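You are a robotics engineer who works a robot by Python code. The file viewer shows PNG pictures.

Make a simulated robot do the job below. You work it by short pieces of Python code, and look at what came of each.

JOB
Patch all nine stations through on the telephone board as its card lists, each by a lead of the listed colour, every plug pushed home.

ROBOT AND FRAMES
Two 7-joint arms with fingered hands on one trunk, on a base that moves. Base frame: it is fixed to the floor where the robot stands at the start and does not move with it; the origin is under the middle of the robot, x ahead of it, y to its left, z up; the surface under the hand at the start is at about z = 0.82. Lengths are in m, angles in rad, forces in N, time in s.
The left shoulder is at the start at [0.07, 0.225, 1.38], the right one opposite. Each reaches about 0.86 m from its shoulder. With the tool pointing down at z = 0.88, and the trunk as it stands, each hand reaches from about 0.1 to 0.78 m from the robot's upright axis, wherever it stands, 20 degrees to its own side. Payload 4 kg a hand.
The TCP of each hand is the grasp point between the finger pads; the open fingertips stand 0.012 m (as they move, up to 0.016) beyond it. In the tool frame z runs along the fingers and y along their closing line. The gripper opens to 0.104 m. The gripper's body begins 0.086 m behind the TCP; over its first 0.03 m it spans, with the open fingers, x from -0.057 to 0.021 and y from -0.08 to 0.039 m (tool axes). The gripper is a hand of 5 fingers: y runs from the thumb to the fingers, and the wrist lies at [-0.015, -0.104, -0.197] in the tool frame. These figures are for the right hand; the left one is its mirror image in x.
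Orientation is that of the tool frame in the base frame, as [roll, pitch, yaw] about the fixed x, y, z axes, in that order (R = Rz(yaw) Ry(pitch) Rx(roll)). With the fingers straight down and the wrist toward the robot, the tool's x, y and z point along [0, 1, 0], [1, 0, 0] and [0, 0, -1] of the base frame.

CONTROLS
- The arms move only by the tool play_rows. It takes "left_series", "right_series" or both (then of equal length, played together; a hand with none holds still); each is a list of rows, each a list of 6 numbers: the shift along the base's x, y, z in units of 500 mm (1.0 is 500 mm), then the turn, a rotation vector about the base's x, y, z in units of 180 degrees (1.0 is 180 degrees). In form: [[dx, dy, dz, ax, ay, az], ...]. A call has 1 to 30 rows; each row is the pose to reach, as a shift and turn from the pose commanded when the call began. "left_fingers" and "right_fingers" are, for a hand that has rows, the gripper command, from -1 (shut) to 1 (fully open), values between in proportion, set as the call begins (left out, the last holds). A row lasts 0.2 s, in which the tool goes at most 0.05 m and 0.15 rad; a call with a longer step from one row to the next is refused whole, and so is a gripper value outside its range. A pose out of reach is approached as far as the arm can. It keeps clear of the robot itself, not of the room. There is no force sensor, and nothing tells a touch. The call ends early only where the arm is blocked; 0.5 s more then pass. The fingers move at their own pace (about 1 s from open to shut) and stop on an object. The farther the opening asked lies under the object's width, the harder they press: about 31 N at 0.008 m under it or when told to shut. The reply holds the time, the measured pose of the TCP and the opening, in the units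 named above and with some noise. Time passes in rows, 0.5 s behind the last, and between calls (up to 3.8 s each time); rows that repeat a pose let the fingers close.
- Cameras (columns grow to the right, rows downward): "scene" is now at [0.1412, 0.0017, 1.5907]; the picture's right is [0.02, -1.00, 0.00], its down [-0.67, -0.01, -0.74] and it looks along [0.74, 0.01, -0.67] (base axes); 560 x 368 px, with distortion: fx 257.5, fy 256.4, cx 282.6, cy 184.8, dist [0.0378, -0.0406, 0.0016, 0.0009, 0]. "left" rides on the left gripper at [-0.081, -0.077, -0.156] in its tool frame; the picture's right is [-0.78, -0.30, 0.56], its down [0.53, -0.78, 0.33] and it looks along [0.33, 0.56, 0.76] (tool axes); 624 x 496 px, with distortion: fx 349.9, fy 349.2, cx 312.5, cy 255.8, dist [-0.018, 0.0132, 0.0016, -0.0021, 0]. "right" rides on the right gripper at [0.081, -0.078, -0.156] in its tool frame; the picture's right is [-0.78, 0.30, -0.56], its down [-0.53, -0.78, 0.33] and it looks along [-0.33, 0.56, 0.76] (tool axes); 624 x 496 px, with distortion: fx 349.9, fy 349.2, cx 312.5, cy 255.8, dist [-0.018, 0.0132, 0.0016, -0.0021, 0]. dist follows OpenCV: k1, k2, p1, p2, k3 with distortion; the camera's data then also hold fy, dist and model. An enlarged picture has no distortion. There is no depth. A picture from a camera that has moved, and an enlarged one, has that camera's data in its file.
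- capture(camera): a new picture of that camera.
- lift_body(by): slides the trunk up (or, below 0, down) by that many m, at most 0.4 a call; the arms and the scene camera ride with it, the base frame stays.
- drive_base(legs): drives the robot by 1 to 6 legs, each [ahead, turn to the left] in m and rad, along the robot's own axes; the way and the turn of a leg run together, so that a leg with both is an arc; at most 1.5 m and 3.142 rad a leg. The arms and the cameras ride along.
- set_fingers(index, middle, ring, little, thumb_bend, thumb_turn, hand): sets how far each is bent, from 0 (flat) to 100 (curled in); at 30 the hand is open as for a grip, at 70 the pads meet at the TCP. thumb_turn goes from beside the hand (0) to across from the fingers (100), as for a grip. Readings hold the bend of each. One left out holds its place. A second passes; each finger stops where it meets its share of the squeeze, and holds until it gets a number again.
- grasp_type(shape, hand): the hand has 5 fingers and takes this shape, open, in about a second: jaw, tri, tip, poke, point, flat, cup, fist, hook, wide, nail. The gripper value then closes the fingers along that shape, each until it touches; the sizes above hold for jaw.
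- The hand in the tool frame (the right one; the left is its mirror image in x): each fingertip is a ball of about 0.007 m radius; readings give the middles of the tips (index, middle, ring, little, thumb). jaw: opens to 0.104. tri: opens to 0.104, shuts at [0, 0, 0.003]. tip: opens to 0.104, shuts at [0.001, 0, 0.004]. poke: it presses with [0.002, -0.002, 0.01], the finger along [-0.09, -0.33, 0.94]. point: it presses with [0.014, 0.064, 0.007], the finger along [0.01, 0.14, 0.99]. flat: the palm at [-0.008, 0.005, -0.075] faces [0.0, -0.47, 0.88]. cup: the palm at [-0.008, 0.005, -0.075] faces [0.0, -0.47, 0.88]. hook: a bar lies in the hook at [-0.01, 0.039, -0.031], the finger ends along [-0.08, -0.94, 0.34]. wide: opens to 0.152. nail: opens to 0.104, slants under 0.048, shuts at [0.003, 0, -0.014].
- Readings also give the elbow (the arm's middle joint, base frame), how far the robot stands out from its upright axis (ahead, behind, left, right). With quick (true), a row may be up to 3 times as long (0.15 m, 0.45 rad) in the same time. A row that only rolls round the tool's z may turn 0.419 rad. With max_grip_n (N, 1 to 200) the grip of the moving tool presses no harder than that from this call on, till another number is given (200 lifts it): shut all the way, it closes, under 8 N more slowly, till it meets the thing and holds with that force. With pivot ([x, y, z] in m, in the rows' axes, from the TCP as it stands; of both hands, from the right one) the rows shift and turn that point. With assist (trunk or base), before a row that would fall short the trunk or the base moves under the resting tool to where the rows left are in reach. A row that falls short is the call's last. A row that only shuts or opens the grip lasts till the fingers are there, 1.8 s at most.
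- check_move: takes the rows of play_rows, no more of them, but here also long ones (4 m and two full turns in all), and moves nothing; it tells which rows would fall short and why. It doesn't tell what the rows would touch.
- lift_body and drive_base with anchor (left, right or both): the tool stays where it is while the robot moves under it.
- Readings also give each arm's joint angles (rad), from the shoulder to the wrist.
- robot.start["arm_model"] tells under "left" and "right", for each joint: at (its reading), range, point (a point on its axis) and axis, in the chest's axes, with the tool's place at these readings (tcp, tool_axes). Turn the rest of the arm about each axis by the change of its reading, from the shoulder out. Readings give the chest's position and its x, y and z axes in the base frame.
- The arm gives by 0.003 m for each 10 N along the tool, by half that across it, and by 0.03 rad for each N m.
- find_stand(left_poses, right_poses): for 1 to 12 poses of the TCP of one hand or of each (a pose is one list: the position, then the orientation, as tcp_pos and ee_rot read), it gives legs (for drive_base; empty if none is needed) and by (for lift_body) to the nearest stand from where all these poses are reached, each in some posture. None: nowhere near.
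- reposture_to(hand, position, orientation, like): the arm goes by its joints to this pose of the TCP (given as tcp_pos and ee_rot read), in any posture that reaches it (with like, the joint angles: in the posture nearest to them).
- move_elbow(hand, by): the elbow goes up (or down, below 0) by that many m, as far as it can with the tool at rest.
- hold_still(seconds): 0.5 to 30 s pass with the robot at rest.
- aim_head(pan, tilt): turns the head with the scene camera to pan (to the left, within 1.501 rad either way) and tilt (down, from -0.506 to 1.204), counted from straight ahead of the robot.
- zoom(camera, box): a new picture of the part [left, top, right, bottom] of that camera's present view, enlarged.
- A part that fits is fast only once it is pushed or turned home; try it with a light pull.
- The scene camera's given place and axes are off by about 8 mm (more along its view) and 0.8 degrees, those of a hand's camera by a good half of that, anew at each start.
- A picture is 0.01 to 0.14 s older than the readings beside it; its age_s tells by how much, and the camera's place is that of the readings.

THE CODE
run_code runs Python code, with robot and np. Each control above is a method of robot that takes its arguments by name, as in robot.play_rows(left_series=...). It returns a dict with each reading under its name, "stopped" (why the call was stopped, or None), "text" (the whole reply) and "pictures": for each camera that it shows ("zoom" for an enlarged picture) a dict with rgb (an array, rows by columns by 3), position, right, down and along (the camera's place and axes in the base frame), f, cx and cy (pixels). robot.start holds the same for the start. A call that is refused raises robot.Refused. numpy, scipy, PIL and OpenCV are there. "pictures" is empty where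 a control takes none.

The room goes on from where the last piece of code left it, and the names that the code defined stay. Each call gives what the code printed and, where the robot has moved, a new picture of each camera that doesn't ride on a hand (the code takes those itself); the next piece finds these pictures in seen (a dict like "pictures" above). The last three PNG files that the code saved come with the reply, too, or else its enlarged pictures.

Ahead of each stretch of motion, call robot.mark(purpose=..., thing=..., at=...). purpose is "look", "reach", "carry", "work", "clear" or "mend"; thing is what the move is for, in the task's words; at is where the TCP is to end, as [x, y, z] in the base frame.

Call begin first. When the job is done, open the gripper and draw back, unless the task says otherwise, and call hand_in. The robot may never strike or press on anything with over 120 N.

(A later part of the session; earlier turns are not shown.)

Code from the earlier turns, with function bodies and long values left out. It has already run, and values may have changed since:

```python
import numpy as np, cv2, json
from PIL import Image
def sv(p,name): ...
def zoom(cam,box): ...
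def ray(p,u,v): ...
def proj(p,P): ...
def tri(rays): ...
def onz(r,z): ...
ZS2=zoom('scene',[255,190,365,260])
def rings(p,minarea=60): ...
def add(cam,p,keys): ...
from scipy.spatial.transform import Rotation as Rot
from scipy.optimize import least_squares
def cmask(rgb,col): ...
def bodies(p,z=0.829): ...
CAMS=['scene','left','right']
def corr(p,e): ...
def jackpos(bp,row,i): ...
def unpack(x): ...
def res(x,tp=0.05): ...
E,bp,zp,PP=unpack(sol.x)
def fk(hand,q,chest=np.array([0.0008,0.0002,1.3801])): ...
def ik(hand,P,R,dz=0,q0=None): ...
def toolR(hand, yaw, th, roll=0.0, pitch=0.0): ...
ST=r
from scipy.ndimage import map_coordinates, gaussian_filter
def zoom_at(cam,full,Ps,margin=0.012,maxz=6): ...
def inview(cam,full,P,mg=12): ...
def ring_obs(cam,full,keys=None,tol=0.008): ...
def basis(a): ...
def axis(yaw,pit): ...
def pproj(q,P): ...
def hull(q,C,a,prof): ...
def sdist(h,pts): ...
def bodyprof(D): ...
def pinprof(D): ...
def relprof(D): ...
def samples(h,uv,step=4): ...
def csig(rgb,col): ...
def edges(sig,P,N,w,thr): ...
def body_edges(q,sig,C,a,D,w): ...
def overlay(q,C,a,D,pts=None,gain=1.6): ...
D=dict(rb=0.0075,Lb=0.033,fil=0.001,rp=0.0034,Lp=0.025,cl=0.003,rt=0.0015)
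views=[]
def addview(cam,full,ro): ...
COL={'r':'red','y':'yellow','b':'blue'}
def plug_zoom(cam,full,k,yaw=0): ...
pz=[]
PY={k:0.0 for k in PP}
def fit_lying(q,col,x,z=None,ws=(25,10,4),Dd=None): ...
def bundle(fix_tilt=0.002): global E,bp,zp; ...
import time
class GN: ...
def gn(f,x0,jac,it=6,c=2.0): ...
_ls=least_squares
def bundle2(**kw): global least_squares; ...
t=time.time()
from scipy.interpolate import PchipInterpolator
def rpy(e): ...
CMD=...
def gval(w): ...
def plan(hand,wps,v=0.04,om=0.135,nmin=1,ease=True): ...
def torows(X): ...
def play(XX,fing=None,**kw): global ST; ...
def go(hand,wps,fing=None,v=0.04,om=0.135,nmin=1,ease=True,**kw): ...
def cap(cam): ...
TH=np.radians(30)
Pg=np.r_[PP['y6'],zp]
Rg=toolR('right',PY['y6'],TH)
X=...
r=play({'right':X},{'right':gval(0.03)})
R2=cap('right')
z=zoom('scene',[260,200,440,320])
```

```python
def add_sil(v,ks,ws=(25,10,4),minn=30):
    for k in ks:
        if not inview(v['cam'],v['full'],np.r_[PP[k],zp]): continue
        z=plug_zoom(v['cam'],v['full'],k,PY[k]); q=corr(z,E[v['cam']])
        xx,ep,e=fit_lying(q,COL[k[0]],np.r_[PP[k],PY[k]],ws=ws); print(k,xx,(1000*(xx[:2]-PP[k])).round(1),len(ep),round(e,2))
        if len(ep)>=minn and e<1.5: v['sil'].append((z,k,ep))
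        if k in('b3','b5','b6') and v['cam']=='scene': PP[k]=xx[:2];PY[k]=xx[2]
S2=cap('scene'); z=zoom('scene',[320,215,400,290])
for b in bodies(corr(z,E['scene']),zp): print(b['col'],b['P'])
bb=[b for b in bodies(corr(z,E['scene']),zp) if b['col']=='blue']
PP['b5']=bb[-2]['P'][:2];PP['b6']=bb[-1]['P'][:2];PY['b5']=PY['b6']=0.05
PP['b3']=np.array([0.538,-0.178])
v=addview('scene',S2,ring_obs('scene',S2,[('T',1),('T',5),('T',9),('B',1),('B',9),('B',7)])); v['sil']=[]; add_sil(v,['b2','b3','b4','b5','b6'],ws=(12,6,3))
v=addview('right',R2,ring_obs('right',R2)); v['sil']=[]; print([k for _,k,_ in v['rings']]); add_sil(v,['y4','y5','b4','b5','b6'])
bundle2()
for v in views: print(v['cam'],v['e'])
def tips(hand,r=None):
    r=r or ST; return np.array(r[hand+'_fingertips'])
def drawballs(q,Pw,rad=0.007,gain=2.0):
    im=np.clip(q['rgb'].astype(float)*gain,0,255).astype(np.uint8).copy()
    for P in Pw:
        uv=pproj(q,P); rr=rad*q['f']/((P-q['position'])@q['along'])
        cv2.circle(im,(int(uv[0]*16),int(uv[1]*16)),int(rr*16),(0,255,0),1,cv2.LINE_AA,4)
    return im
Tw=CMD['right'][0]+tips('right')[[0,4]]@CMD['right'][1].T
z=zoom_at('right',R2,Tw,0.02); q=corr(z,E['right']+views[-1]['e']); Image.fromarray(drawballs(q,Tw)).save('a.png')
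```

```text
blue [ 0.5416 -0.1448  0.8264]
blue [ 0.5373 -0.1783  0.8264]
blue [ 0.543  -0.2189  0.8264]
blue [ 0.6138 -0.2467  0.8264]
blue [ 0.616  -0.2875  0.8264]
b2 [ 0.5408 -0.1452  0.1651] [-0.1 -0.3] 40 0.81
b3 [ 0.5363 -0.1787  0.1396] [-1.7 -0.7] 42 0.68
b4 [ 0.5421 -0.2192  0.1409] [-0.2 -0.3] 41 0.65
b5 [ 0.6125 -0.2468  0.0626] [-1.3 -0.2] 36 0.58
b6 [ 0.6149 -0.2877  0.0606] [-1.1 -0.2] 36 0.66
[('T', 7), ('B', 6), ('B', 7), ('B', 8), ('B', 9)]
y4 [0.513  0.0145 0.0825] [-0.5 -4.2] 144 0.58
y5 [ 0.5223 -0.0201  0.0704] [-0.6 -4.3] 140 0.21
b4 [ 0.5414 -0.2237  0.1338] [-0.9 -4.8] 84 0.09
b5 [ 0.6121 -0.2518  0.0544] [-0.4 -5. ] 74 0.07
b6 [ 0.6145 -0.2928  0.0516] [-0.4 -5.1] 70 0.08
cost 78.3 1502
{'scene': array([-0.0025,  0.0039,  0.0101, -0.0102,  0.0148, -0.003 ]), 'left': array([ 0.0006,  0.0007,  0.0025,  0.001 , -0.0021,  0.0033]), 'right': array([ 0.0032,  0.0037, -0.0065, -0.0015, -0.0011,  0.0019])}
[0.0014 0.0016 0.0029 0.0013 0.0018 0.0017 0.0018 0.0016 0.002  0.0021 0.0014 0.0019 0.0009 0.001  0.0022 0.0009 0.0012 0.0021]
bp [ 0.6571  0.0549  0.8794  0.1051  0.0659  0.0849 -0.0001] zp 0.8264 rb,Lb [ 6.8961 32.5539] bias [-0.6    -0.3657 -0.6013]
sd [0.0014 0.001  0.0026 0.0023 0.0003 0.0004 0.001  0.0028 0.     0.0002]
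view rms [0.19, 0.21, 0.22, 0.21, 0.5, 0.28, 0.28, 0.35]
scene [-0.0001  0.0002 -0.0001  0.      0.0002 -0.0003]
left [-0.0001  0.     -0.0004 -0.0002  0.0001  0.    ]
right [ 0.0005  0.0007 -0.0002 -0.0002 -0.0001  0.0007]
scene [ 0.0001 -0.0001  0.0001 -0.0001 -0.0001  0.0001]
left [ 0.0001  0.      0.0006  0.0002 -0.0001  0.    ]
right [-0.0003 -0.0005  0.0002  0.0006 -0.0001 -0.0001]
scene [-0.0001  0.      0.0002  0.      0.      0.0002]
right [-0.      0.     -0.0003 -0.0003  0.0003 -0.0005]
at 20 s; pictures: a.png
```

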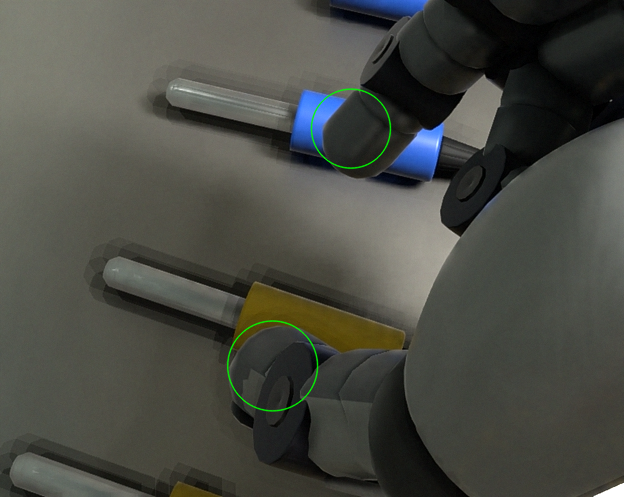

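```python
def nrm(): return np.array([np.cos(bp[3]),np.sin(bp[3]),0])
def onface(r_,off=0):
    o,d=r_; n=nrm(); return o+d*((bp[:3]+n*off-o)@n)/(d@n)
q=corr(ZS2,E['scene']); top=onface(ray(q,300,55)); print('top edge',top)
for uv in ((300,40),(410,34),(300,22),(300,14)): P=onz(ray(q,*uv),top[2]); print(uv,P,(P-bp[:3])@nrm())
sv(ZS2,'b.png')
print(PP['y6'],PY['y6'],PP['y5'],PP['b1'])
print('cam mount',CMD['right'][1].T@(R2['position']-CMD['right'][0]))
print('fk',fk('right',ST['right_joint angles'],np.array([0,0,1.2815]))[0],CMD['right'][0])
Rg=toolR('right',PY['y6'],TH); a=axis(PY['y6'],0)
Pg=np.r_[PP['y6'],zp]-a*0.002-Rg[:,2]*0.0037
robot.mark(purpose='reach',thing='plug of a yellow lead',at=Pg.tolist())
r=go('right',[(Pg+[0,0,0.015],Rg),(Pg+[0,0,0.001],Rg)],v=0.015)
R3=cap('right')
Tw=CMD['right'][0]+tips('right')[[0,4]]@CMD['right'][1].T
z=zoom_at('right',R3,np.r_[Tw,[Pg+a*0.05]],0.012); q=corr(z,E['right']); Image.fromarray(drawballs(q,Tw)).save('a.png'); print(tips('right'))
print('cam mount',CMD['right'][1].T@(R3['position']-CMD['right'][0]))
```

```text
top edge [ 0.6724 -0.09    1.0329]
(300, 40) [ 0.6845 -0.0909  1.0329] 0.011958406497166068
(410, 34) [ 0.6907 -0.1561  1.0329] 0.011343172161956901
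(300, 22) [ 0.6994 -0.0921  1.0329] 0.026682940010447038
(300, 14) [ 0.7062 -0.0927  1.0329] 0.03336257402008258
[ 0.5238 -0.0582] 0.06820033140176084 [ 0.521  -0.0171] [ 0.5317 -0.1059]
cam mount [ 0.0799 -0.0779 -0.1562]
fk [ 0.5245 -0.057   0.8782] [ 0.5259 -0.0569  0.8764]
right rows 5 tcp [0.518, -0.0581, 0.8328] err mm [-1.9  0.4  2.2] rot [ 0.001 -0.001  0.004] w 0.0307 q [ 0.38 -0.02 -0.9   1.43 -0.53 -1.82  2.42]
["right joints allow a turn about the tool's z of: [0.349, -6.283]"]
[[ 0.0001  0.0226  0.004 ]
 [-0.009  -0.0038 -0.047 ]
 [-0.0249 -0.0079 -0.055 ]
 [-0.0352 -0.0071 -0.0621]
 [ 0.0011 -0.0234  0.003 ]]
cam mount [ 0.0791 -0.0793 -0.1568]
at 22 s; pictures: scene, b.png, a.png
```

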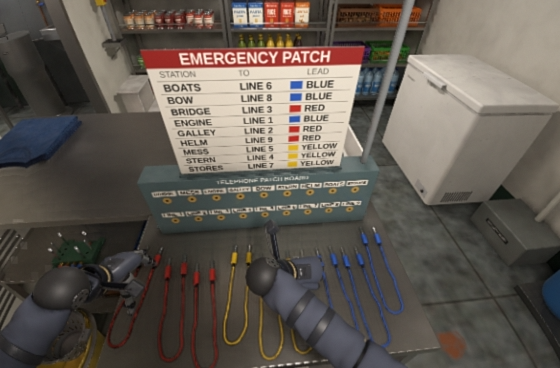

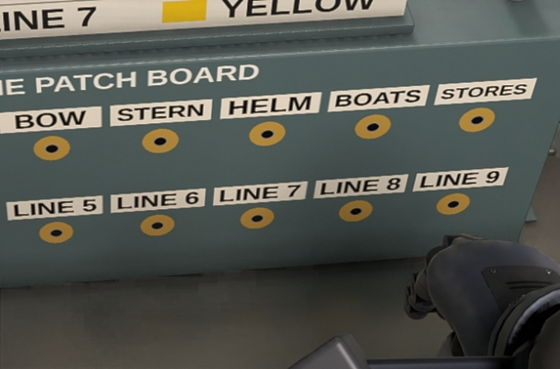

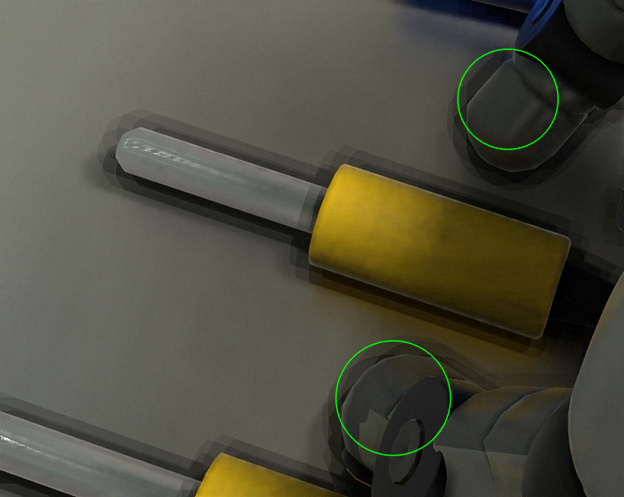

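```python
v=addview('right',R3,ring_obs('right',R3)); v['sil']=[]; print([k for _,k,_ in v['rings']]); add_sil(v,['y6','y5','b3','b4','b5','b6'])
bundle2(); print(views[-1]['e'])
CMD['right'][0]=CMD['right'][0]+np.array([-0.0015,0.0005,0.001])
def fit_free(q,col,C,yaw,pit,ws=(20,8,4),Dd=None,bias=-0.6,prior=None):
    sig=csig(q['rgb'],col); x=np.r_[C,yaw,pit]; Dd=Dd or D; x00=x.copy()
    for w in ws:
        ep=body_edges(q,sig,x[:3],axis(x[3],x[4]),Dd,w)
        def f(x): return np.r_[sdist(hull(q,x[:3],axis(x[3],x[4]),bodyprof(Dd))[0],ep)-bias,(x-x00)/np.array([.01,.01,.01,.3,.3])]
        s=least_squares(f,x,x_scale=[1e-3,1e-3,1e-3,.03,.03],loss='cauchy',f_scale=max(0.5,w/6)); x=s.x
    r=s.fun[:-5]; sd=np.sqrt(np.diag(np.linalg.inv(s.jac.T@s.jac)))*0.5
    return x,ep[np.abs(r)<1.5],np.median(np.abs(r)),sd
q=corr(z,E['right']+views[-1]['e'])
x,ep,e,sd=fit_free(q,'yellow',np.r_[PP['y6'],zp],PY['y6'],0); print(x,len(ep),e,sd,PP['y6'],zp)
robot.mark(purpose='reach',thing='plug of a yellow lead',at=CMD['right'][0].tolist())
r=play({'right':np.zeros((1,6))},{'right':-1}); print(tips('right'),r['right_bend'])
R4=cap('right'); z4=zoom_at('right',R4,[np.r_[PP['y6'],zp]-a*0.025,np.r_[PP['y6'],zp]+a*0.048],0.008); q=corr(z4,E['right'])
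x,ep,e,sd=fit_free(q,'yellow',np.r_[PP['y6'],zp],PY['y6'],0); print(x,len(ep),e,sd)
Image.fromarray(overlay(q,x[:3],axis(x[3],x[4]),D,ep)).save('a.png')
```

```text
[('B', 7), ('B', 8), ('B', 9)]
y6 [ 0.523  -0.0562  0.0662] [-0.8  2.1] 79 0.32
y5 [ 0.5202 -0.0156  0.0733] [-0.8  1.5] 113 0.47
b3 [ 0.5341 -0.1804  0.1248] [ 0.1 -0.6] 84 0.91
b4 [ 0.5396 -0.2215  0.1222] [ 0.4 -1.2] 88 0.62
b5 [ 0.6108 -0.2505  0.0243] [ 1.  -2.1] 51 1.07
b6 [ 0.6113 -0.2857  0.0495] [-0.8  3.5] 76 0.08
cost 826.9 1680
{'scene': array([-0.0017,  0.0019,  0.0106, -0.0123,  0.0134, -0.0044]), 'left': array([ 0.0003,  0.0001,  0.0026, -0.0018, -0.0011,  0.0024]), 'right': array([ 0.0033,  0.0029, -0.0058, -0.0017, -0.0016,  0.0012])}
[0.0013 0.0015 0.0028 0.0013 0.0017 0.0016 0.0017 0.0015 0.0019 0.002  0.0014 0.0017 0.0008 0.0009 0.0021 0.0007 0.0011 0.002 ]
bp [0.6579 0.0552 0.8789 0.107  0.066  0.0849 0.0021] zp 0.8263 rb,Lb [ 6.8863 32.6128] bias [-0.5833 -0.3214 -1.1855]
sd [0.0013 0.0009 0.0025 0.0022 0.0003 0.0004 0.001  0.0026 0.     0.0002]
view rms [0.24, 0.21, 0.46, 0.2, 0.49, 0.4, 0.78, 1.21, 2.55]
[ 0.0011 -0.0005  0.0007  0.0002 -0.0087  0.0046]
[ 0.5254 -0.0595  0.8225  0.0865  0.0448] 118 0.29794109212374875 [0.     0.0001 0.0002 0.004  0.0077] [ 0.5245 -0.058 ] 0.8263351995018697
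right rows 1 tcp [0.5183, -0.0583, 0.833] err mm [-0.1 -0.3  1.4] rot [ 0.001 -0.001  0.004] w 0.0168 q [ 0.38 -0.02 -0.9   1.43 -0.53 -1.83  2.42]
["right joints allow a turn about the tool's z of: [0.349, -6.283]"]
[[ 0.      0.0152  0.004 ]
 [-0.009  -0.0038 -0.047 ]
 [-0.0249 -0.0079 -0.055 ]
 [-0.0352 -0.0071 -0.0621]
 [ 0.0013 -0.0168  0.0038]] [63.0, 93.0, 95.0, 96.0, 63.0, 100.0]
[ 0.5266 -0.0638  0.8124  0.0841  0.0312] 87 0.2879473310738234 [0.0001 0.0002 0.0005 0.0066 0.0132]
at 22 s; pictures: scene, a.png
```

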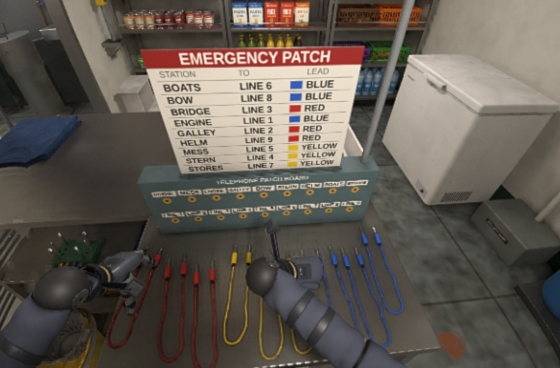

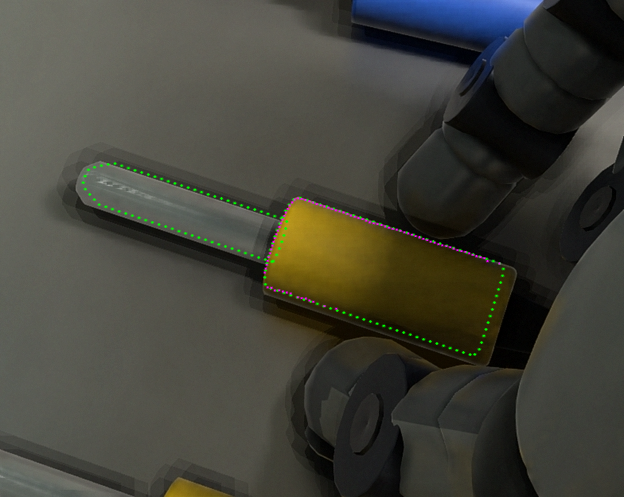

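```python
rr=robot.capture(camera='right'); print(rr.keys(),rr['text'])
R5=rr['pictures']['right']; print(R3['position'],R4['position'],R5['position'])
z5=zoom_at('right',R5,[np.r_[PP['y6'],zp]-a*0.025,np.r_[PP['y6'],zp]+a*0.048],0.008)
Image.fromarray(np.clip(z5['rgb']*2.2,0,255).astype(np.uint8)).resize((1248,992),Image.LANCZOS).save('a.png'); sv(R5,'b.png')
v=views[-1]
for p,k,uv in v['rings']: print(k,p['position'],p['along'],(pproj(corr(p,E['right']),jackpos(bp,*k))-uv).round(1))
ims=[]
for p,k,ep in v['sil']:
    q=corr(p,E['right']+v['e']); print(k,p['position'],p['along'],np.abs(sdist(hull(q,np.r_[PP[k],zp],axis(PY[k],0),bodyprof(D))[0],ep)).mean())
    ims.append(overlay(q,np.r_[PP[k],zp],axis(PY[k],0),D,ep))
Image.fromarray(np.vstack([np.hstack(ims[:3]),np.hstack(ims[3:6])])).save('c.png')
```

```text
dict_keys(['stopped', 'text', 'taken', 'pictures']) taken
[0.5046 0.0199 1.006 ] [0.5051 0.0198 1.0061] [0.5051 0.0198 1.0061]
('B', 7) [0.5046 0.0199 1.006 ] [ 0.1331 -0.5463 -0.827 ] [ -8.2 -14.4]
('B', 8) [0.5046 0.0199 1.006 ] [ 0.1331 -0.5463 -0.827 ] [ -5.5 -12.5]
('B', 9) [0.5046 0.0199 1.006 ] [ 0.1331 -0.5463 -0.827 ] [ -3.9 -10.5]
y6 [0.5046 0.0199 1.006 ] [ 0.1331 -0.5463 -0.827 ] 2.7570124623529266
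y5 [0.5046 0.0199 1.006 ] [ 0.1331 -0.5463 -0.827 ] 0.7794934656814292
b3 [0.5046 0.0199 1.006 ] [ 0.1331 -0.5463 -0.827 ] 1.6773440438991336
b4 [0.5046 0.0199 1.006 ] [ 0.1331 -0.5463 -0.827 ] 3.863065723785839
b5 [0.5046 0.0199 1.006 ] [ 0.1331 -0.5463 -0.827 ] 8.74440679173781
b6 [0.5046 0.0199 1.006 ] [ 0.1331 -0.5463 -0.827 ] 4.588578613653002
at 22 s; pictures: a.png, b.png, c.png
```

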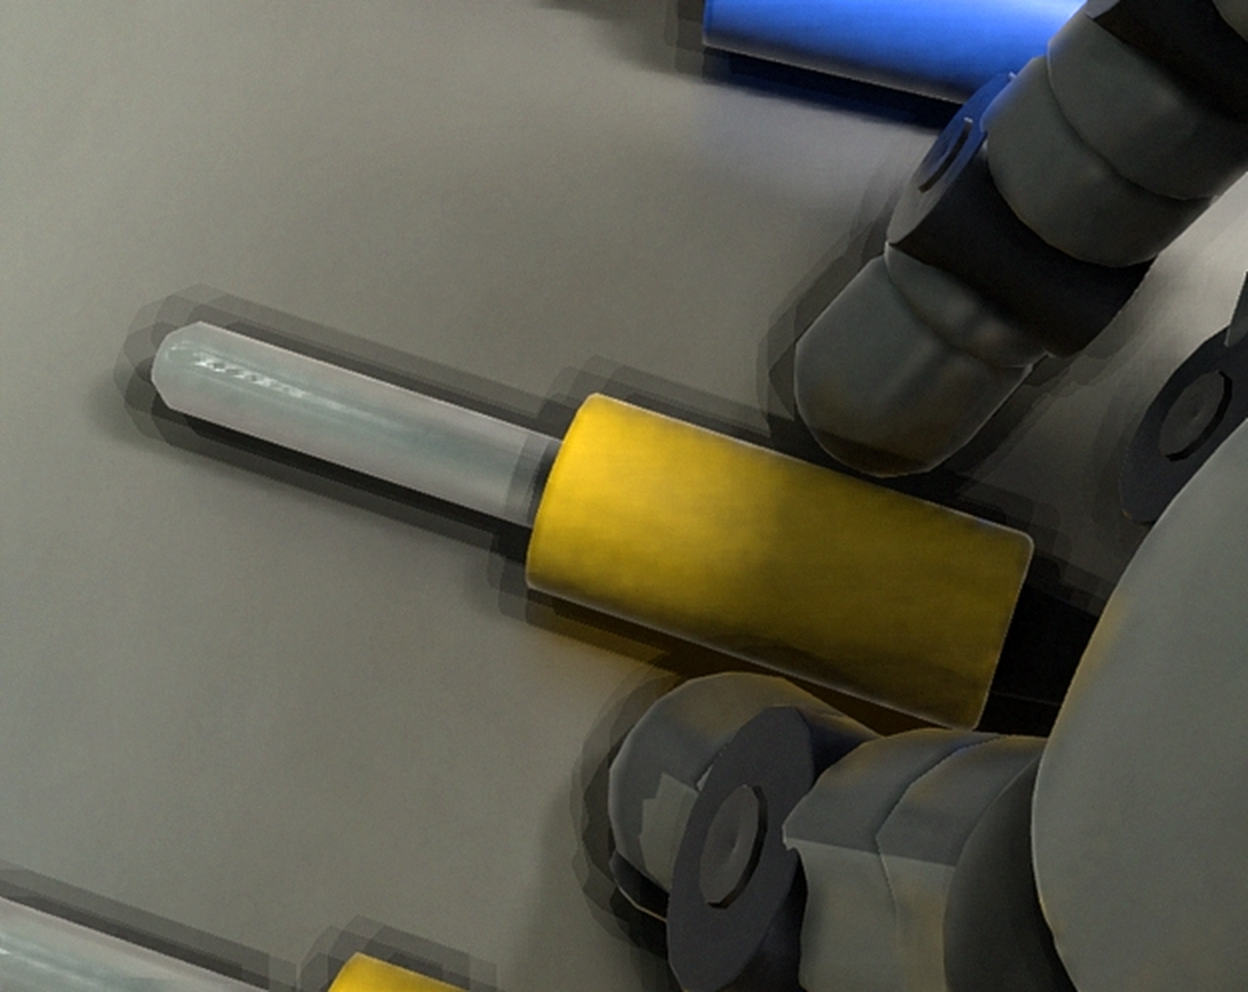

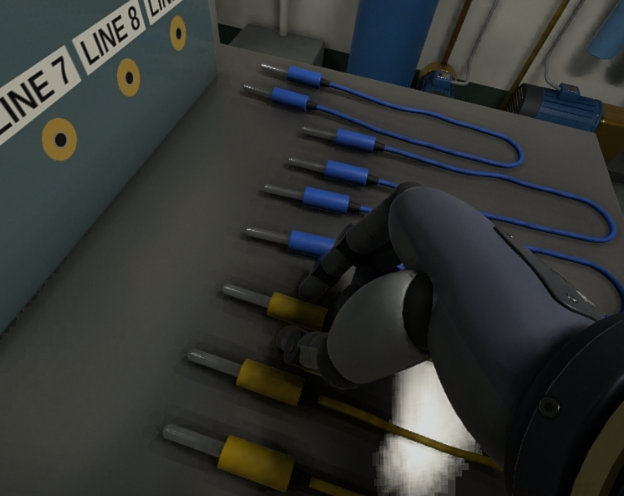

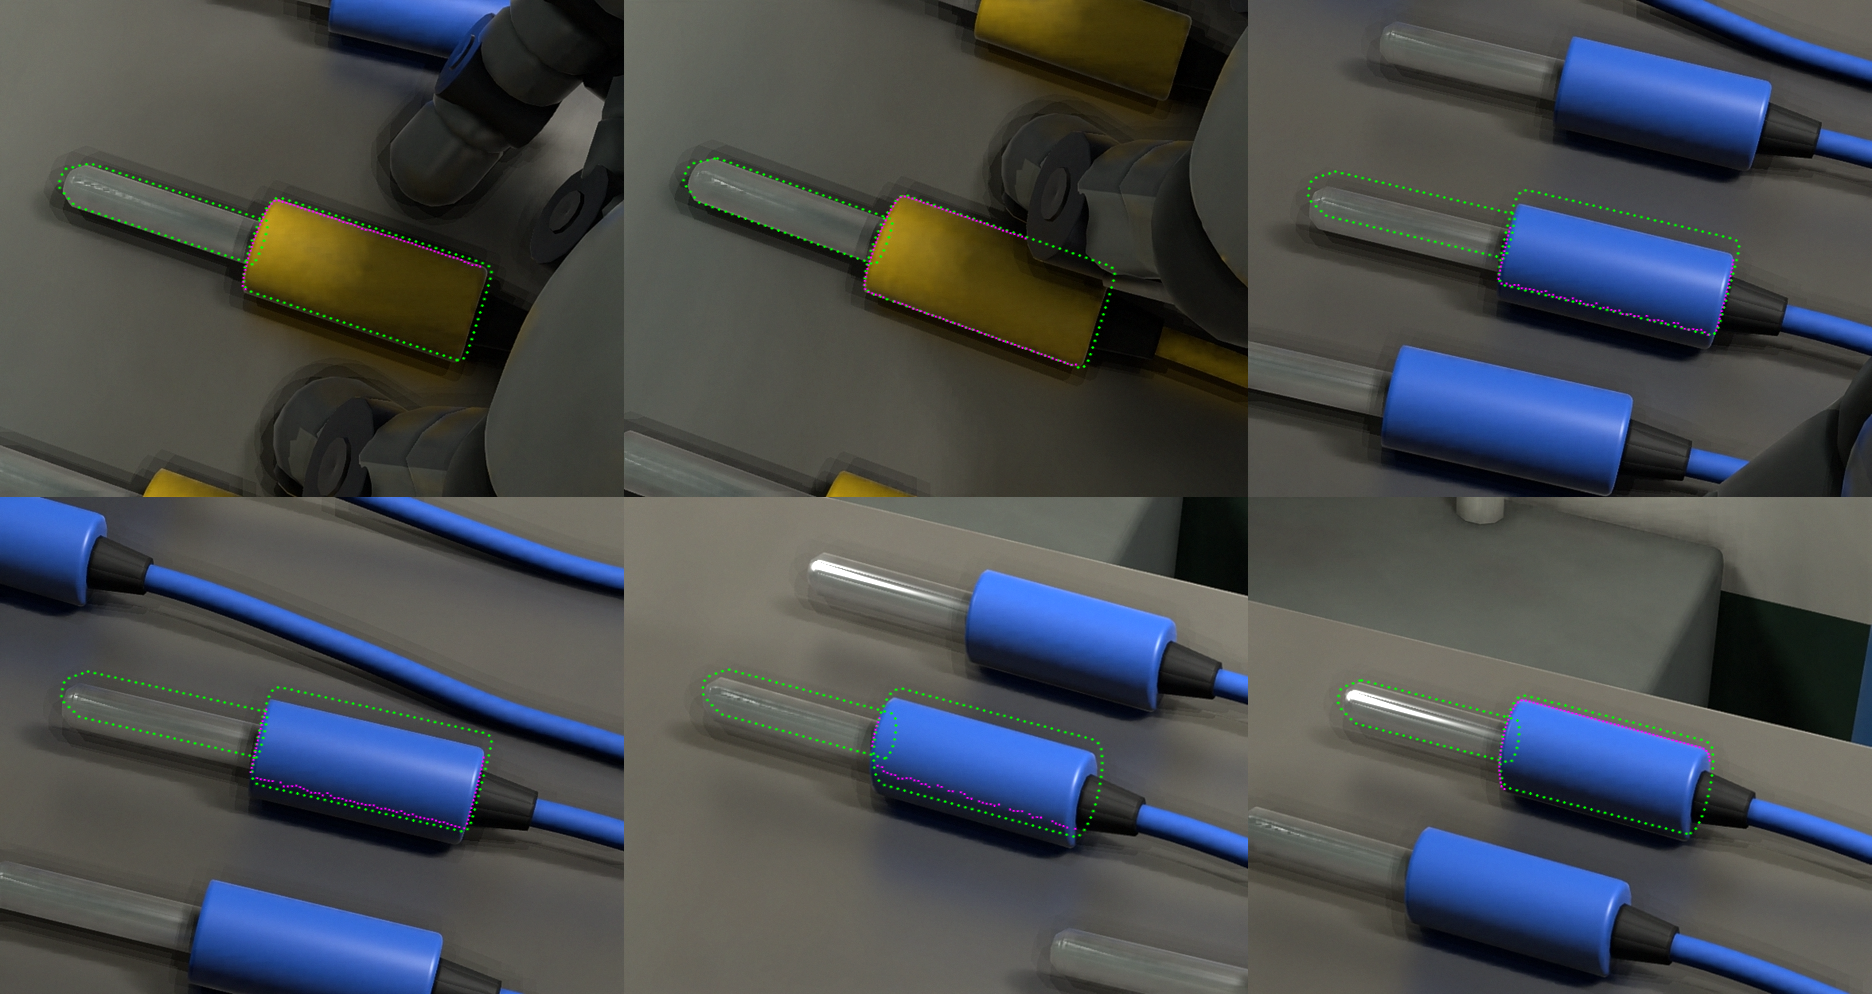

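```python
views[-1]['sil']=[s for s in views[-1]['sil'] if s[1] in('y5',)]
robot.mark(purpose='carry',thing='plug of a yellow lead',at=(CMD['right'][0]+[0,0,0.002]).tolist())
r=go('right',[(CMD['right'][0]+[0,0,0.002],None)],fing=-1); print(tips('right'),r['right_bend'],r['time_s'])
R5=cap('right'); print(R5['position'])
z5=zoom_at('right',R5,[np.r_[PP['y6'],zp]-a*0.025,np.r_[PP['y6'],zp]+a*0.048],0.008)
Image.fromarray(np.clip(z5['rgb']*2.2,0,255).astype(np.uint8)).resize((1248,992),Image.LANCZOS).save('a.png')
```

```text
right rows 1 tcp [0.5185, -0.058, 0.8327] err mm [ 0.1 -0.  -0.9] rot [0.002 0.003 0.003] w 0.0091 q [ 0.38 -0.03 -0.89  1.43 -0.53 -1.83  2.42]
["right joints allow a turn about the tool's z of: [0.349, -6.283]"]
[[ 0.0006  0.0094  0.0037]
 [-0.0088 -0.0037 -0.0488]
 [-0.025  -0.0069 -0.0567]
 [-0.0367 -0.0077 -0.064 ]
 [ 0.002  -0.0124  0.0033]] [68.0, 94.0, 96.0, 97.0, 66.0, 100.0] 23.1
[0.5054 0.0194 1.0063]
at 23 s; pictures: scene, a.png
```

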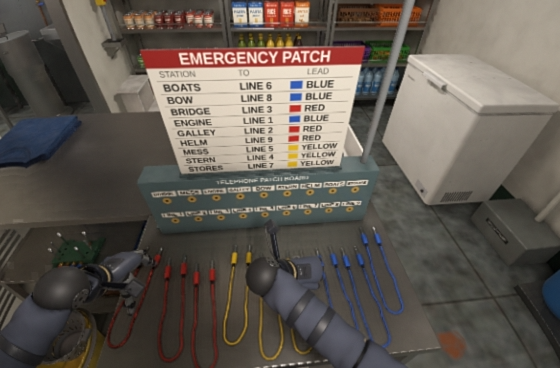

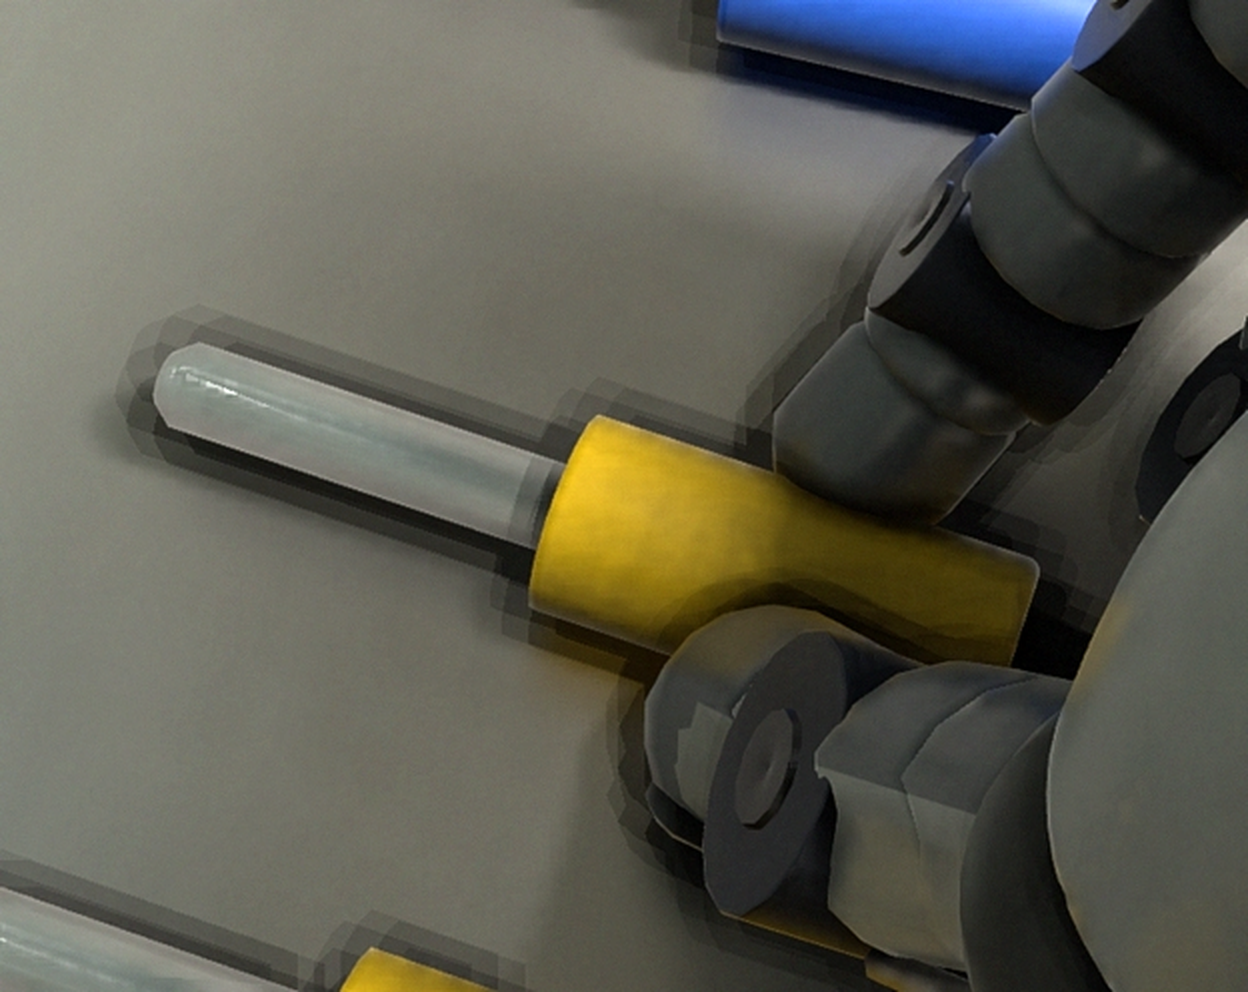

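```python
def lsig(rgb):
    return np.stack([gaussian_filter(np.log(rgb[...,c].astype(np.float32)+12),0.6) for c in range(3)],-1)
def edges2(L,P,N,w,thr=0.035,tw=3,pri=None):
    t=np.arange(-w-3,w+3.01,0.5); T=np.stack([-N[:,1],N[:,0]],1)
    X=P[:,None,None]+N[:,None,None]*t[None,:,None,None]+T[:,None,None]*np.arange(-tw,tw+1)[None,None,:,None]
    ok=(X[...,0].min((1,2))>1)&(X[...,1].min((1,2))>1)&(X[...,0].max((1,2))<L.shape[1]-2)&(X[...,1].max((1,2))<L.shape[0]-2)
    pr=np.stack([map_coordinates(L[...,c],[X[...,1],X[...,0]],order=1).mean(2) for c in range(3)],-1)
    g=np.gradient(pr,axis=1)*2
    from scipy.ndimage import median_filter
    g=g-0.7*median_filter(g,size=(1,17,1),mode='nearest')
    lum=g.mean(-1); ch=np.linalg.norm(g-lum[...,None],axis=-1)
    m=np.sqrt(lum**2+0.6*ch**2); m[:,np.abs(t)>w]=0
    sc=m*np.exp(-0.5*(t/(pri or 1e3))**2)
    j=sc.argmax(1); gm=m[np.arange(len(j)),j]; ok&=(gm>thr)&(np.abs(t[j])<w-0.4)
    wg=np.clip(m-0.5*gm[:,None],0,None)*(np.abs(np.arange(len(t))[None]-j[:,None])<=3)
    tt=(wg*t).sum(1)/np.maximum(wg.sum(1),1e-6)
    return (P+N*tt[:,None])[ok],ok
def inside_col(rgb,P,N,col):
    im=rgb.astype(np.float32); o=np.zeros(len(P),bool)
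    for dd in (7,12):
        X=P-N*dd; r,g,b=[map_coordinates(gaussian_filter(im[...,c],1),[X[:,1],X[:,0]],order=1) for c in range(3)]; s=r+g+b+6
        o|={'red':(r-np.maximum(g,b))/s>0.10,'yellow':((r+g)/2-b)/s>0.14,'blue':(b-r)/s>0.07}[col]
    return o
def model_edges(q,L,col,C,a,Dd,w,pin=True,pri=None):
    hb,uvb=hull(q,C,a,bodyprof(Dd)); hp,uvp=hull(q,C,a,pinprof(Dd)); s=(q['position']-C)@a
    P,N=samples(hb,uvb); keep=np.ones(len(P),bool)
    if s< -Dd['Lb']/2+.004: keep&=sdist(hull(q,C,a,relprof(Dd))[0],P)>4
    if s> Dd['Lb']/2-.004: keep&=sdist(hp,P)>4
    P,N=P[keep],N[keep]; eb,ok=edges2(L,P,N,w,pri=pri); eb=eb[inside_col(q['rgb'],eb,N[ok],col)]
    ep=np.zeros((0,2))
    if pin:
        P,N=samples(hp,uvp); d=pproj(q,C+a*0.03)-pproj(q,C); d/=np.linalg.norm(d)
        keep=(sdist(hb,P)>6)&(N@d>-0.5); ep,_=edges2(L,P[keep],N[keep],w,thr=0.02,pri=pri)
    return eb,ep
def fit_plug(q,col,x0,ws=(16,7,3),Dd=None,psd=(.01,.01,.01,.3,.3),pinfrom=1,free=()):
    L=lsig(q['rgb']); Dd=dict(Dd or D); x=np.r_[x0,[Dd[k] for k in free]]; x00=x.copy(); ps=np.r_[psd,[0.002]*len(free)]
    for it,w in enumerate(ws):
        dd={**Dd,**dict(zip(free,x[5:]))}
        eb,ep=model_edges(q,L,col,x[:3],axis(x[3],x[4]),dd,w,pin=it>=pinfrom)
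        def f(x):
            dd={**Dd,**dict(zip(free,x[5:]))}; a=axis(x[3],x[4])
            return np.r_[sdist(hull(q,x[:3],a,bodyprof(dd))[0],eb),sdist(hull(q,x[:3],a,pinprof(dd))[0],ep) if len(ep) else []]
        c=max(0.5,w/6)
        def g(x): r=f(x); return np.r_[np.sign(r)*c*np.sqrt(np.log1p((r/c)**2)),(x-x00)/ps]
        s=_ls(g,x,x_scale=np.r_[1e-3,1e-3,1e-3,.03,.03,[1e-4]*len(free)],max_nfev=40); x=s.x
    r=f(x); sd=np.sqrt(np.diag(np.linalg.inv(s.jac.T@s.jac)))*0.5; good=np.abs(r)<1.2
    return dict(x=x[:5],D={**Dd,**dict(zip(free,x[5:]))},pts=np.r_[eb,ep][good],nb=int(good[:len(eb)].sum()),npin=int(good[len(eb):].sum()),med=float(np.median(np.abs(r))),sd=sd,eb=eb[good[:len(eb)]],ep=ep[good[len(eb):]])
def show(q,F,gain=1.8): return overlay(q,F['x'][:3],axis(*F['x'][3:5]),F['D'],F['pts'],gain)
views.pop(); bundle2()
ims=[]
for vi in (7,5,4):
  v=views[vi]
  for p,k,_ in v['sil'][:4]:
    q=corr(p,E[v['cam']]+v['e']); F=fit_plug(q,COL[k[0]],np.r_[PP[k],zp,PY[k],0],ws=(6,5,3,2),psd=(.002,.002,1e-6,.05,1e-4),free=('rb','Lb','rp','Lp','cl','rt','fil'))
    print(vi,k,F['x'],{kk:round(vv*1000,2) for kk,vv in F['D'].items()},F['nb'],F['npin'],round(F['med'],2)); ims.append(show(q,F))
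Image.fromarray(np.vstack([np.hstack(ims[:3]),np.hstack([ims[4],ims[5],ims[8]])])).save('c.png')
```

```text
cost 78.3 1502
{'scene': array([-0.0025,  0.0039,  0.0101, -0.0102,  0.0148, -0.003 ]), 'left': array([ 0.0006,  0.0007,  0.0025,  0.001 , -0.0021,  0.0033]), 'right': array([ 0.0032,  0.0037, -0.0065, -0.0015, -0.0011,  0.0019])}
[0.0014 0.0016 0.0029 0.0013 0.0018 0.0017 0.0018 0.0016 0.002  0.0021 0.0014 0.0019 0.0009 0.001  0.0022 0.0009 0.0012 0.0021]
bp [ 0.6571  0.0549  0.8794  0.1051  0.0659  0.0849 -0.0001] zp 0.8264 rb,Lb [ 6.8961 32.5539] bias [-0.6    -0.3658 -0.6014]
sd [0.0014 0.001  0.0026 0.0023 0.0003 0.0004 0.001  0.0028 0.     0.0002]
view rms [0.19, 0.21, 0.22, 0.21, 0.5, 0.28, 0.28, 0.35]
7 y4 [0.5116 0.0174 0.8264 0.0797 0.    ] {'rb': np.float64(7.0), 'Lb': np.float64(31.98), 'fil': np.float64(0.45), 'rp': np.float64(3.18), 'Lp': np.float64(29.52), 'cl': np.float64(1.67), 'rt': np.float64(1.85)} 153 106 0.02
7 y5 [ 0.5208 -0.0171  0.8264  0.0672  0.    ] {'rb': np.float64(6.92), 'Lb': np.float64(32.13), 'fil': np.float64(0.91), 'rp': np.float64(3.14), 'Lp': np.float64(29.41), 'cl': np.float64(1.61), 'rt': np.float64(1.92)} 159 105 0.02
7 b4 [ 0.5392 -0.2201  0.8264  0.1311  0.    ] {'rb': np.float64(7.02), 'Lb': np.float64(32.1), 'fil': np.float64(1.05), 'rp': np.float64(3.14), 'Lp': np.float64(29.55), 'cl': np.float64(1.74), 'rt': np.float64(1.8)} 145 97 0.04
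7 b5 [ 0.6098 -0.2482  0.8264  0.0503  0.    ] {'rb': np.float64(6.99), 'Lb': np.float64(32.06), 'fil': np.float64(0.68), 'rp': np.float64(3.15), 'Lp': np.float64(29.35), 'cl': np.float64(1.63), 'rt': np.float64(1.94)} 115 83 0.05
5 y5 [ 0.521  -0.0172  0.8264  0.0676  0.    ] {'rb': np.float64(6.91), 'Lb': np.float64(31.5), 'fil': np.float64(0.12), 'rp': np.float64(3.1), 'Lp': np.float64(29.51), 'cl': np.float64(1.58), 'rt': np.float64(1.92)} 151 82 0.07
5 y6 [ 0.5238 -0.0582  0.8264  0.0682  0.    ] {'rb': np.float64(7.01), 'Lb': np.float64(31.94), 'fil': np.float64(0.68), 'rp': np.float64(3.19), 'Lp': np.float64(29.36), 'cl': np.float64(1.79), 'rt': np.float64(1.83)} 139 76 0.02
5 b1 [ 0.5318 -0.1058  0.8264  0.1641  0.    ] {'rb': np.float64(6.97), 'Lb': np.float64(31.64), 'fil': np.float64(0.39), 'rp': np.float64(3.1), 'Lp': np.float64(29.44), 'cl': np.float64(1.65), 'rt': np.float64(1.89)} 131 73 0.05
5 b2 [ 0.5382 -0.1462  0.8264  0.1629 -0.    ] {'rb': np.float64(7.03), 'Lb': np.float64(32.84), 'fil': np.float64(1.73), 'rp': np.float64(3.17), 'Lp': np.float64(29.08), 'cl': np.float64(1.75), 'rt': np.float64(1.91)} 119 74 0.03
4 r3 [0.4946 0.3091 0.8264 0.2233 0.    ] {'rb': np.float64(6.99), 'Lb': np.float64(31.1), 'fil': np.float64(0.11), 'rp': np.float64(3.17), 'Lp': np.float64(29.89), 'cl': np.float64(1.78), 'rt': np.float64(1.85)} 111 66 0.07
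4 r4 [ 0.5036  0.269   0.8264  0.2229 -0.    ] {'rb': np.float64(7.02), 'Lb': np.float64(32.76), 'fil': np.float64(1.53), 'rp': np.float64(3.19), 'Lp': np.float64(29.43), 'cl': np.float64(1.98), 'rt': np.float64(1.65)} 121 69 0.06
4 r5 [0.4774 0.2282 0.8264 0.2234 0.    ] {'rb': np.float64(6.97), 'Lb': np.float64(31.34), 'fil': np.float64(0.0), 'rp': np.float64(3.15), 'Lp': np.float64(29.78), 'cl': np.float64(1.73), 'rt': np.float64(1.85)} 140 79 0.14
4 r6 [0.4865 0.1882 0.8264 0.2217 0.    ] {'rb': np.float64(7.07), 'Lb': np.float64(32.12), 'fil': np.float64(0.76), 'rp': np.float64(3.21), 'Lp': np.float64(29.2), 'cl': np.float64(1.73), 'rt': np.float64(2.04)} 159 88 0.07
at 23 s; pictures: c.png
```

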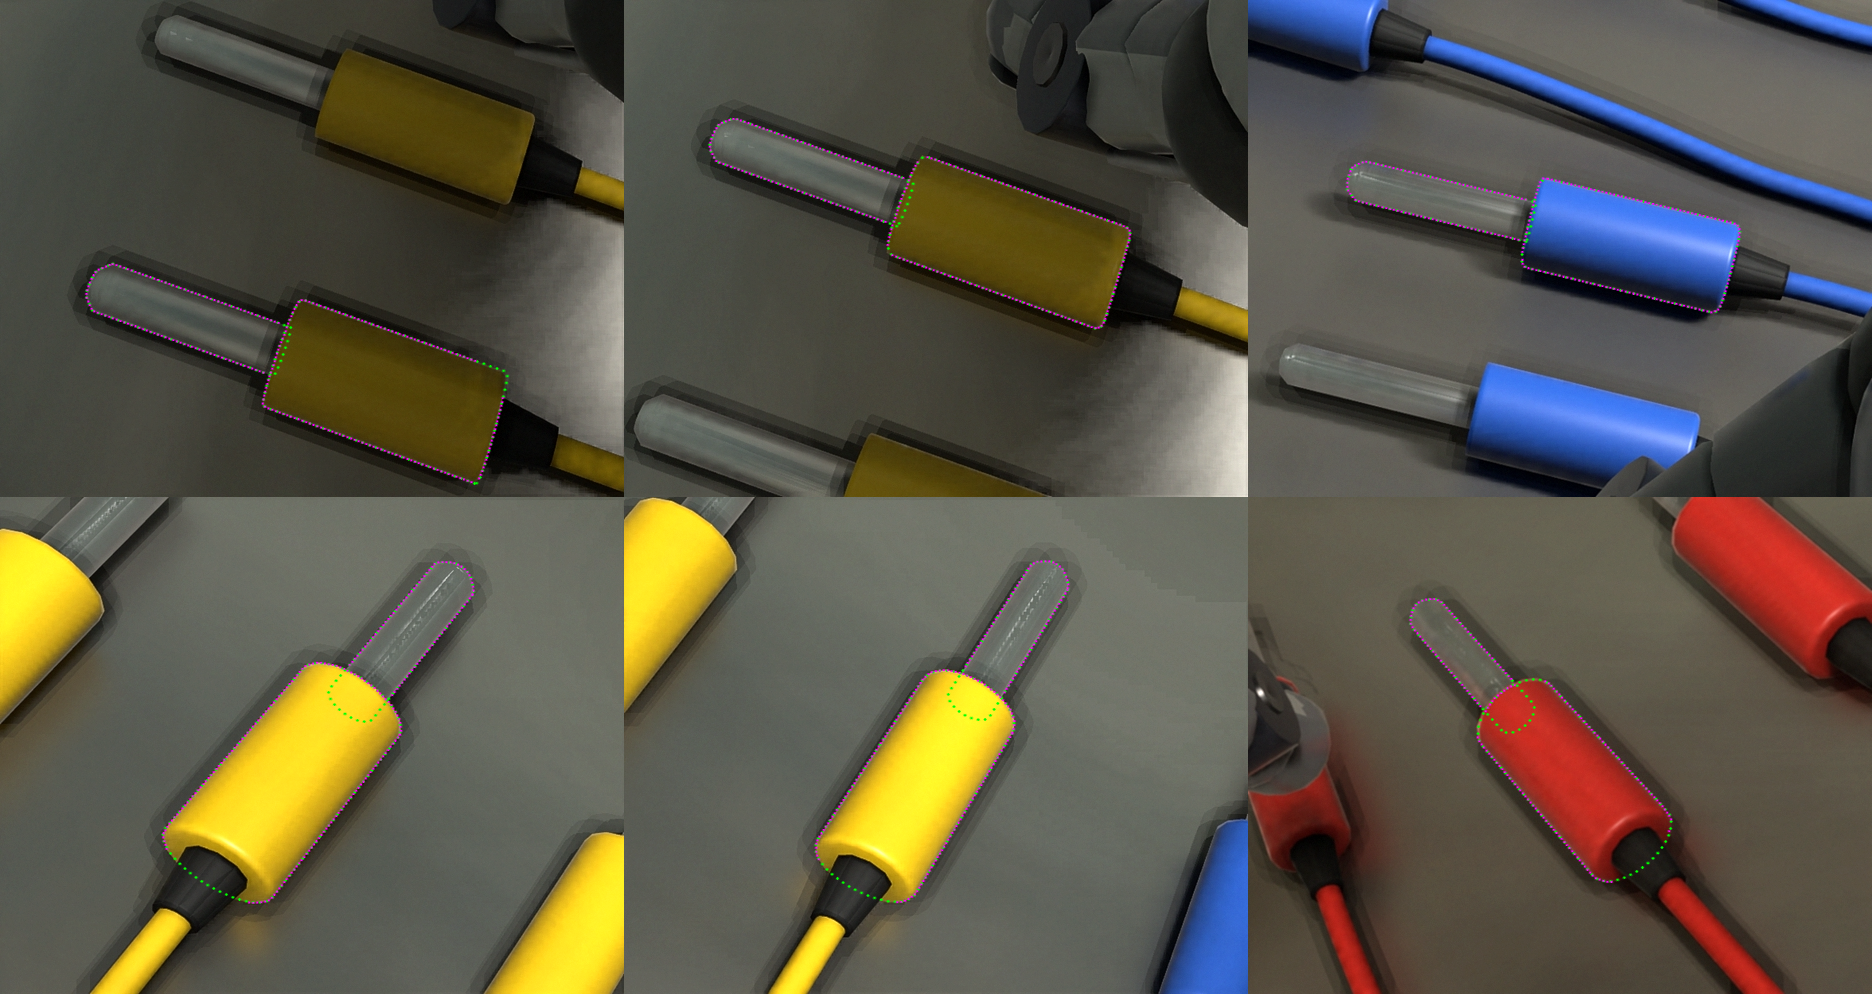

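```python
D=dict(rb=0.00698,Lb=0.032,fil=0.0008,rp=0.003165,Lp=0.0295,cl=0.0017,rt=0.00186)
def tipof(x): return x[:3]+axis(x[3],x[4])*(D['Lb']/2+D['Lp'])
for vi in (7,5,4):
  v=views[vi]
  for p,k,_ in v['sil'][:4]:
    q=corr(p,E[v['cam']]+v['e']); F=fit_plug(q,COL[k[0]],np.r_[PP[k],zp,PY[k],0],ws=(8,5,3,2))
    print(vi,k,F['x'],'tip z',tipof(F['x'])[2].round(4),F['nb'],F['npin'],round(F['med'],2),F['sd'])
q=corr(z5,E['right']); F=fit_plug(q,'yellow',np.r_[PP['y6'],zp,PY['y6'],0],ws=(25,12,5,3,2)); print(F['x'],tipof(F['x']),F['nb'],F['npin'],F['med'],F['sd'])
Image.fromarray(show(q,F)).save('a.png')
```

```text
7 y4 [ 0.5116  0.0174  0.8268  0.0796 -0.0029] tip z 0.8267 153 106 0.09 [0.     0.     0.0001 0.0003 0.003 ]
7 y5 [ 0.5209 -0.0173  0.8254  0.0716  0.0228] tip z 0.8264 145 105 0.16 [0.     0.     0.0002 0.0008 0.0038]
7 b4 [ 0.5391 -0.2194  0.8271  0.1269 -0.0039] tip z 0.8269 143 97 0.18 [0.     0.0002 0.0001 0.0032 0.0029]
7 b5 [ 0.6097 -0.2479  0.8267  0.0434 -0.0056] tip z 0.8265 114 84 0.06 [0.0001 0.0003 0.0002 0.0024 0.002 ]
5 y5 [ 0.5222 -0.0166  0.8243  0.0541  0.0606] tip z 0.8271 150 70 0.22 [0.0001 0.     0.0002 0.0008 0.0033]
5 y6 [ 0.5232 -0.0583  0.8275  0.0686 -0.0124] tip z 0.8269 140 76 0.07 [0.0001 0.     0.0002 0.0003 0.0015]
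5 b1 [ 0.5319 -0.1058  0.8263  0.1622 -0.0068] tip z 0.826 131 73 0.15 [0.0001 0.     0.0002 0.0006 0.0018]
5 b2 [ 0.5374 -0.1457  0.8279  0.136  -0.0613] tip z 0.8252 119 59 0.09 [0.0001 0.0001 0.0002 0.0016 0.0036]
4 r3 [ 0.4942  0.3089  0.8268  0.2234 -0.0017] tip z 0.8267 113 65 0.08 [0.0001 0.0001 0.0002 0.0004 0.0018]
4 r4 [ 0.5029  0.2689  0.8274  0.2225 -0.0046] tip z 0.8272 116 69 0.08 [0.0001 0.     0.0002 0.0004 0.0017]
4 r5 [0.4775 0.2282 0.8262 0.2332 0.0384] tip z 0.828 142 67 0.19 [0.0001 0.     0.0002 0.0012 0.0043]
4 r6 [ 0.4848  0.189   0.8291  0.2119 -0.0217] tip z 0.8281 153 88 0.11 [0.0001 0.     0.0001 0.0007 0.0014]
[ 0.5268 -0.0658  0.8073  0.1794 -0.1446] [ 0.5711 -0.0578  0.8008] 29 19 0.6872860591294057 [0.0002 0.0003 0.0007 0.0031 0.0067]
at 23 s; pictures: a.png
```

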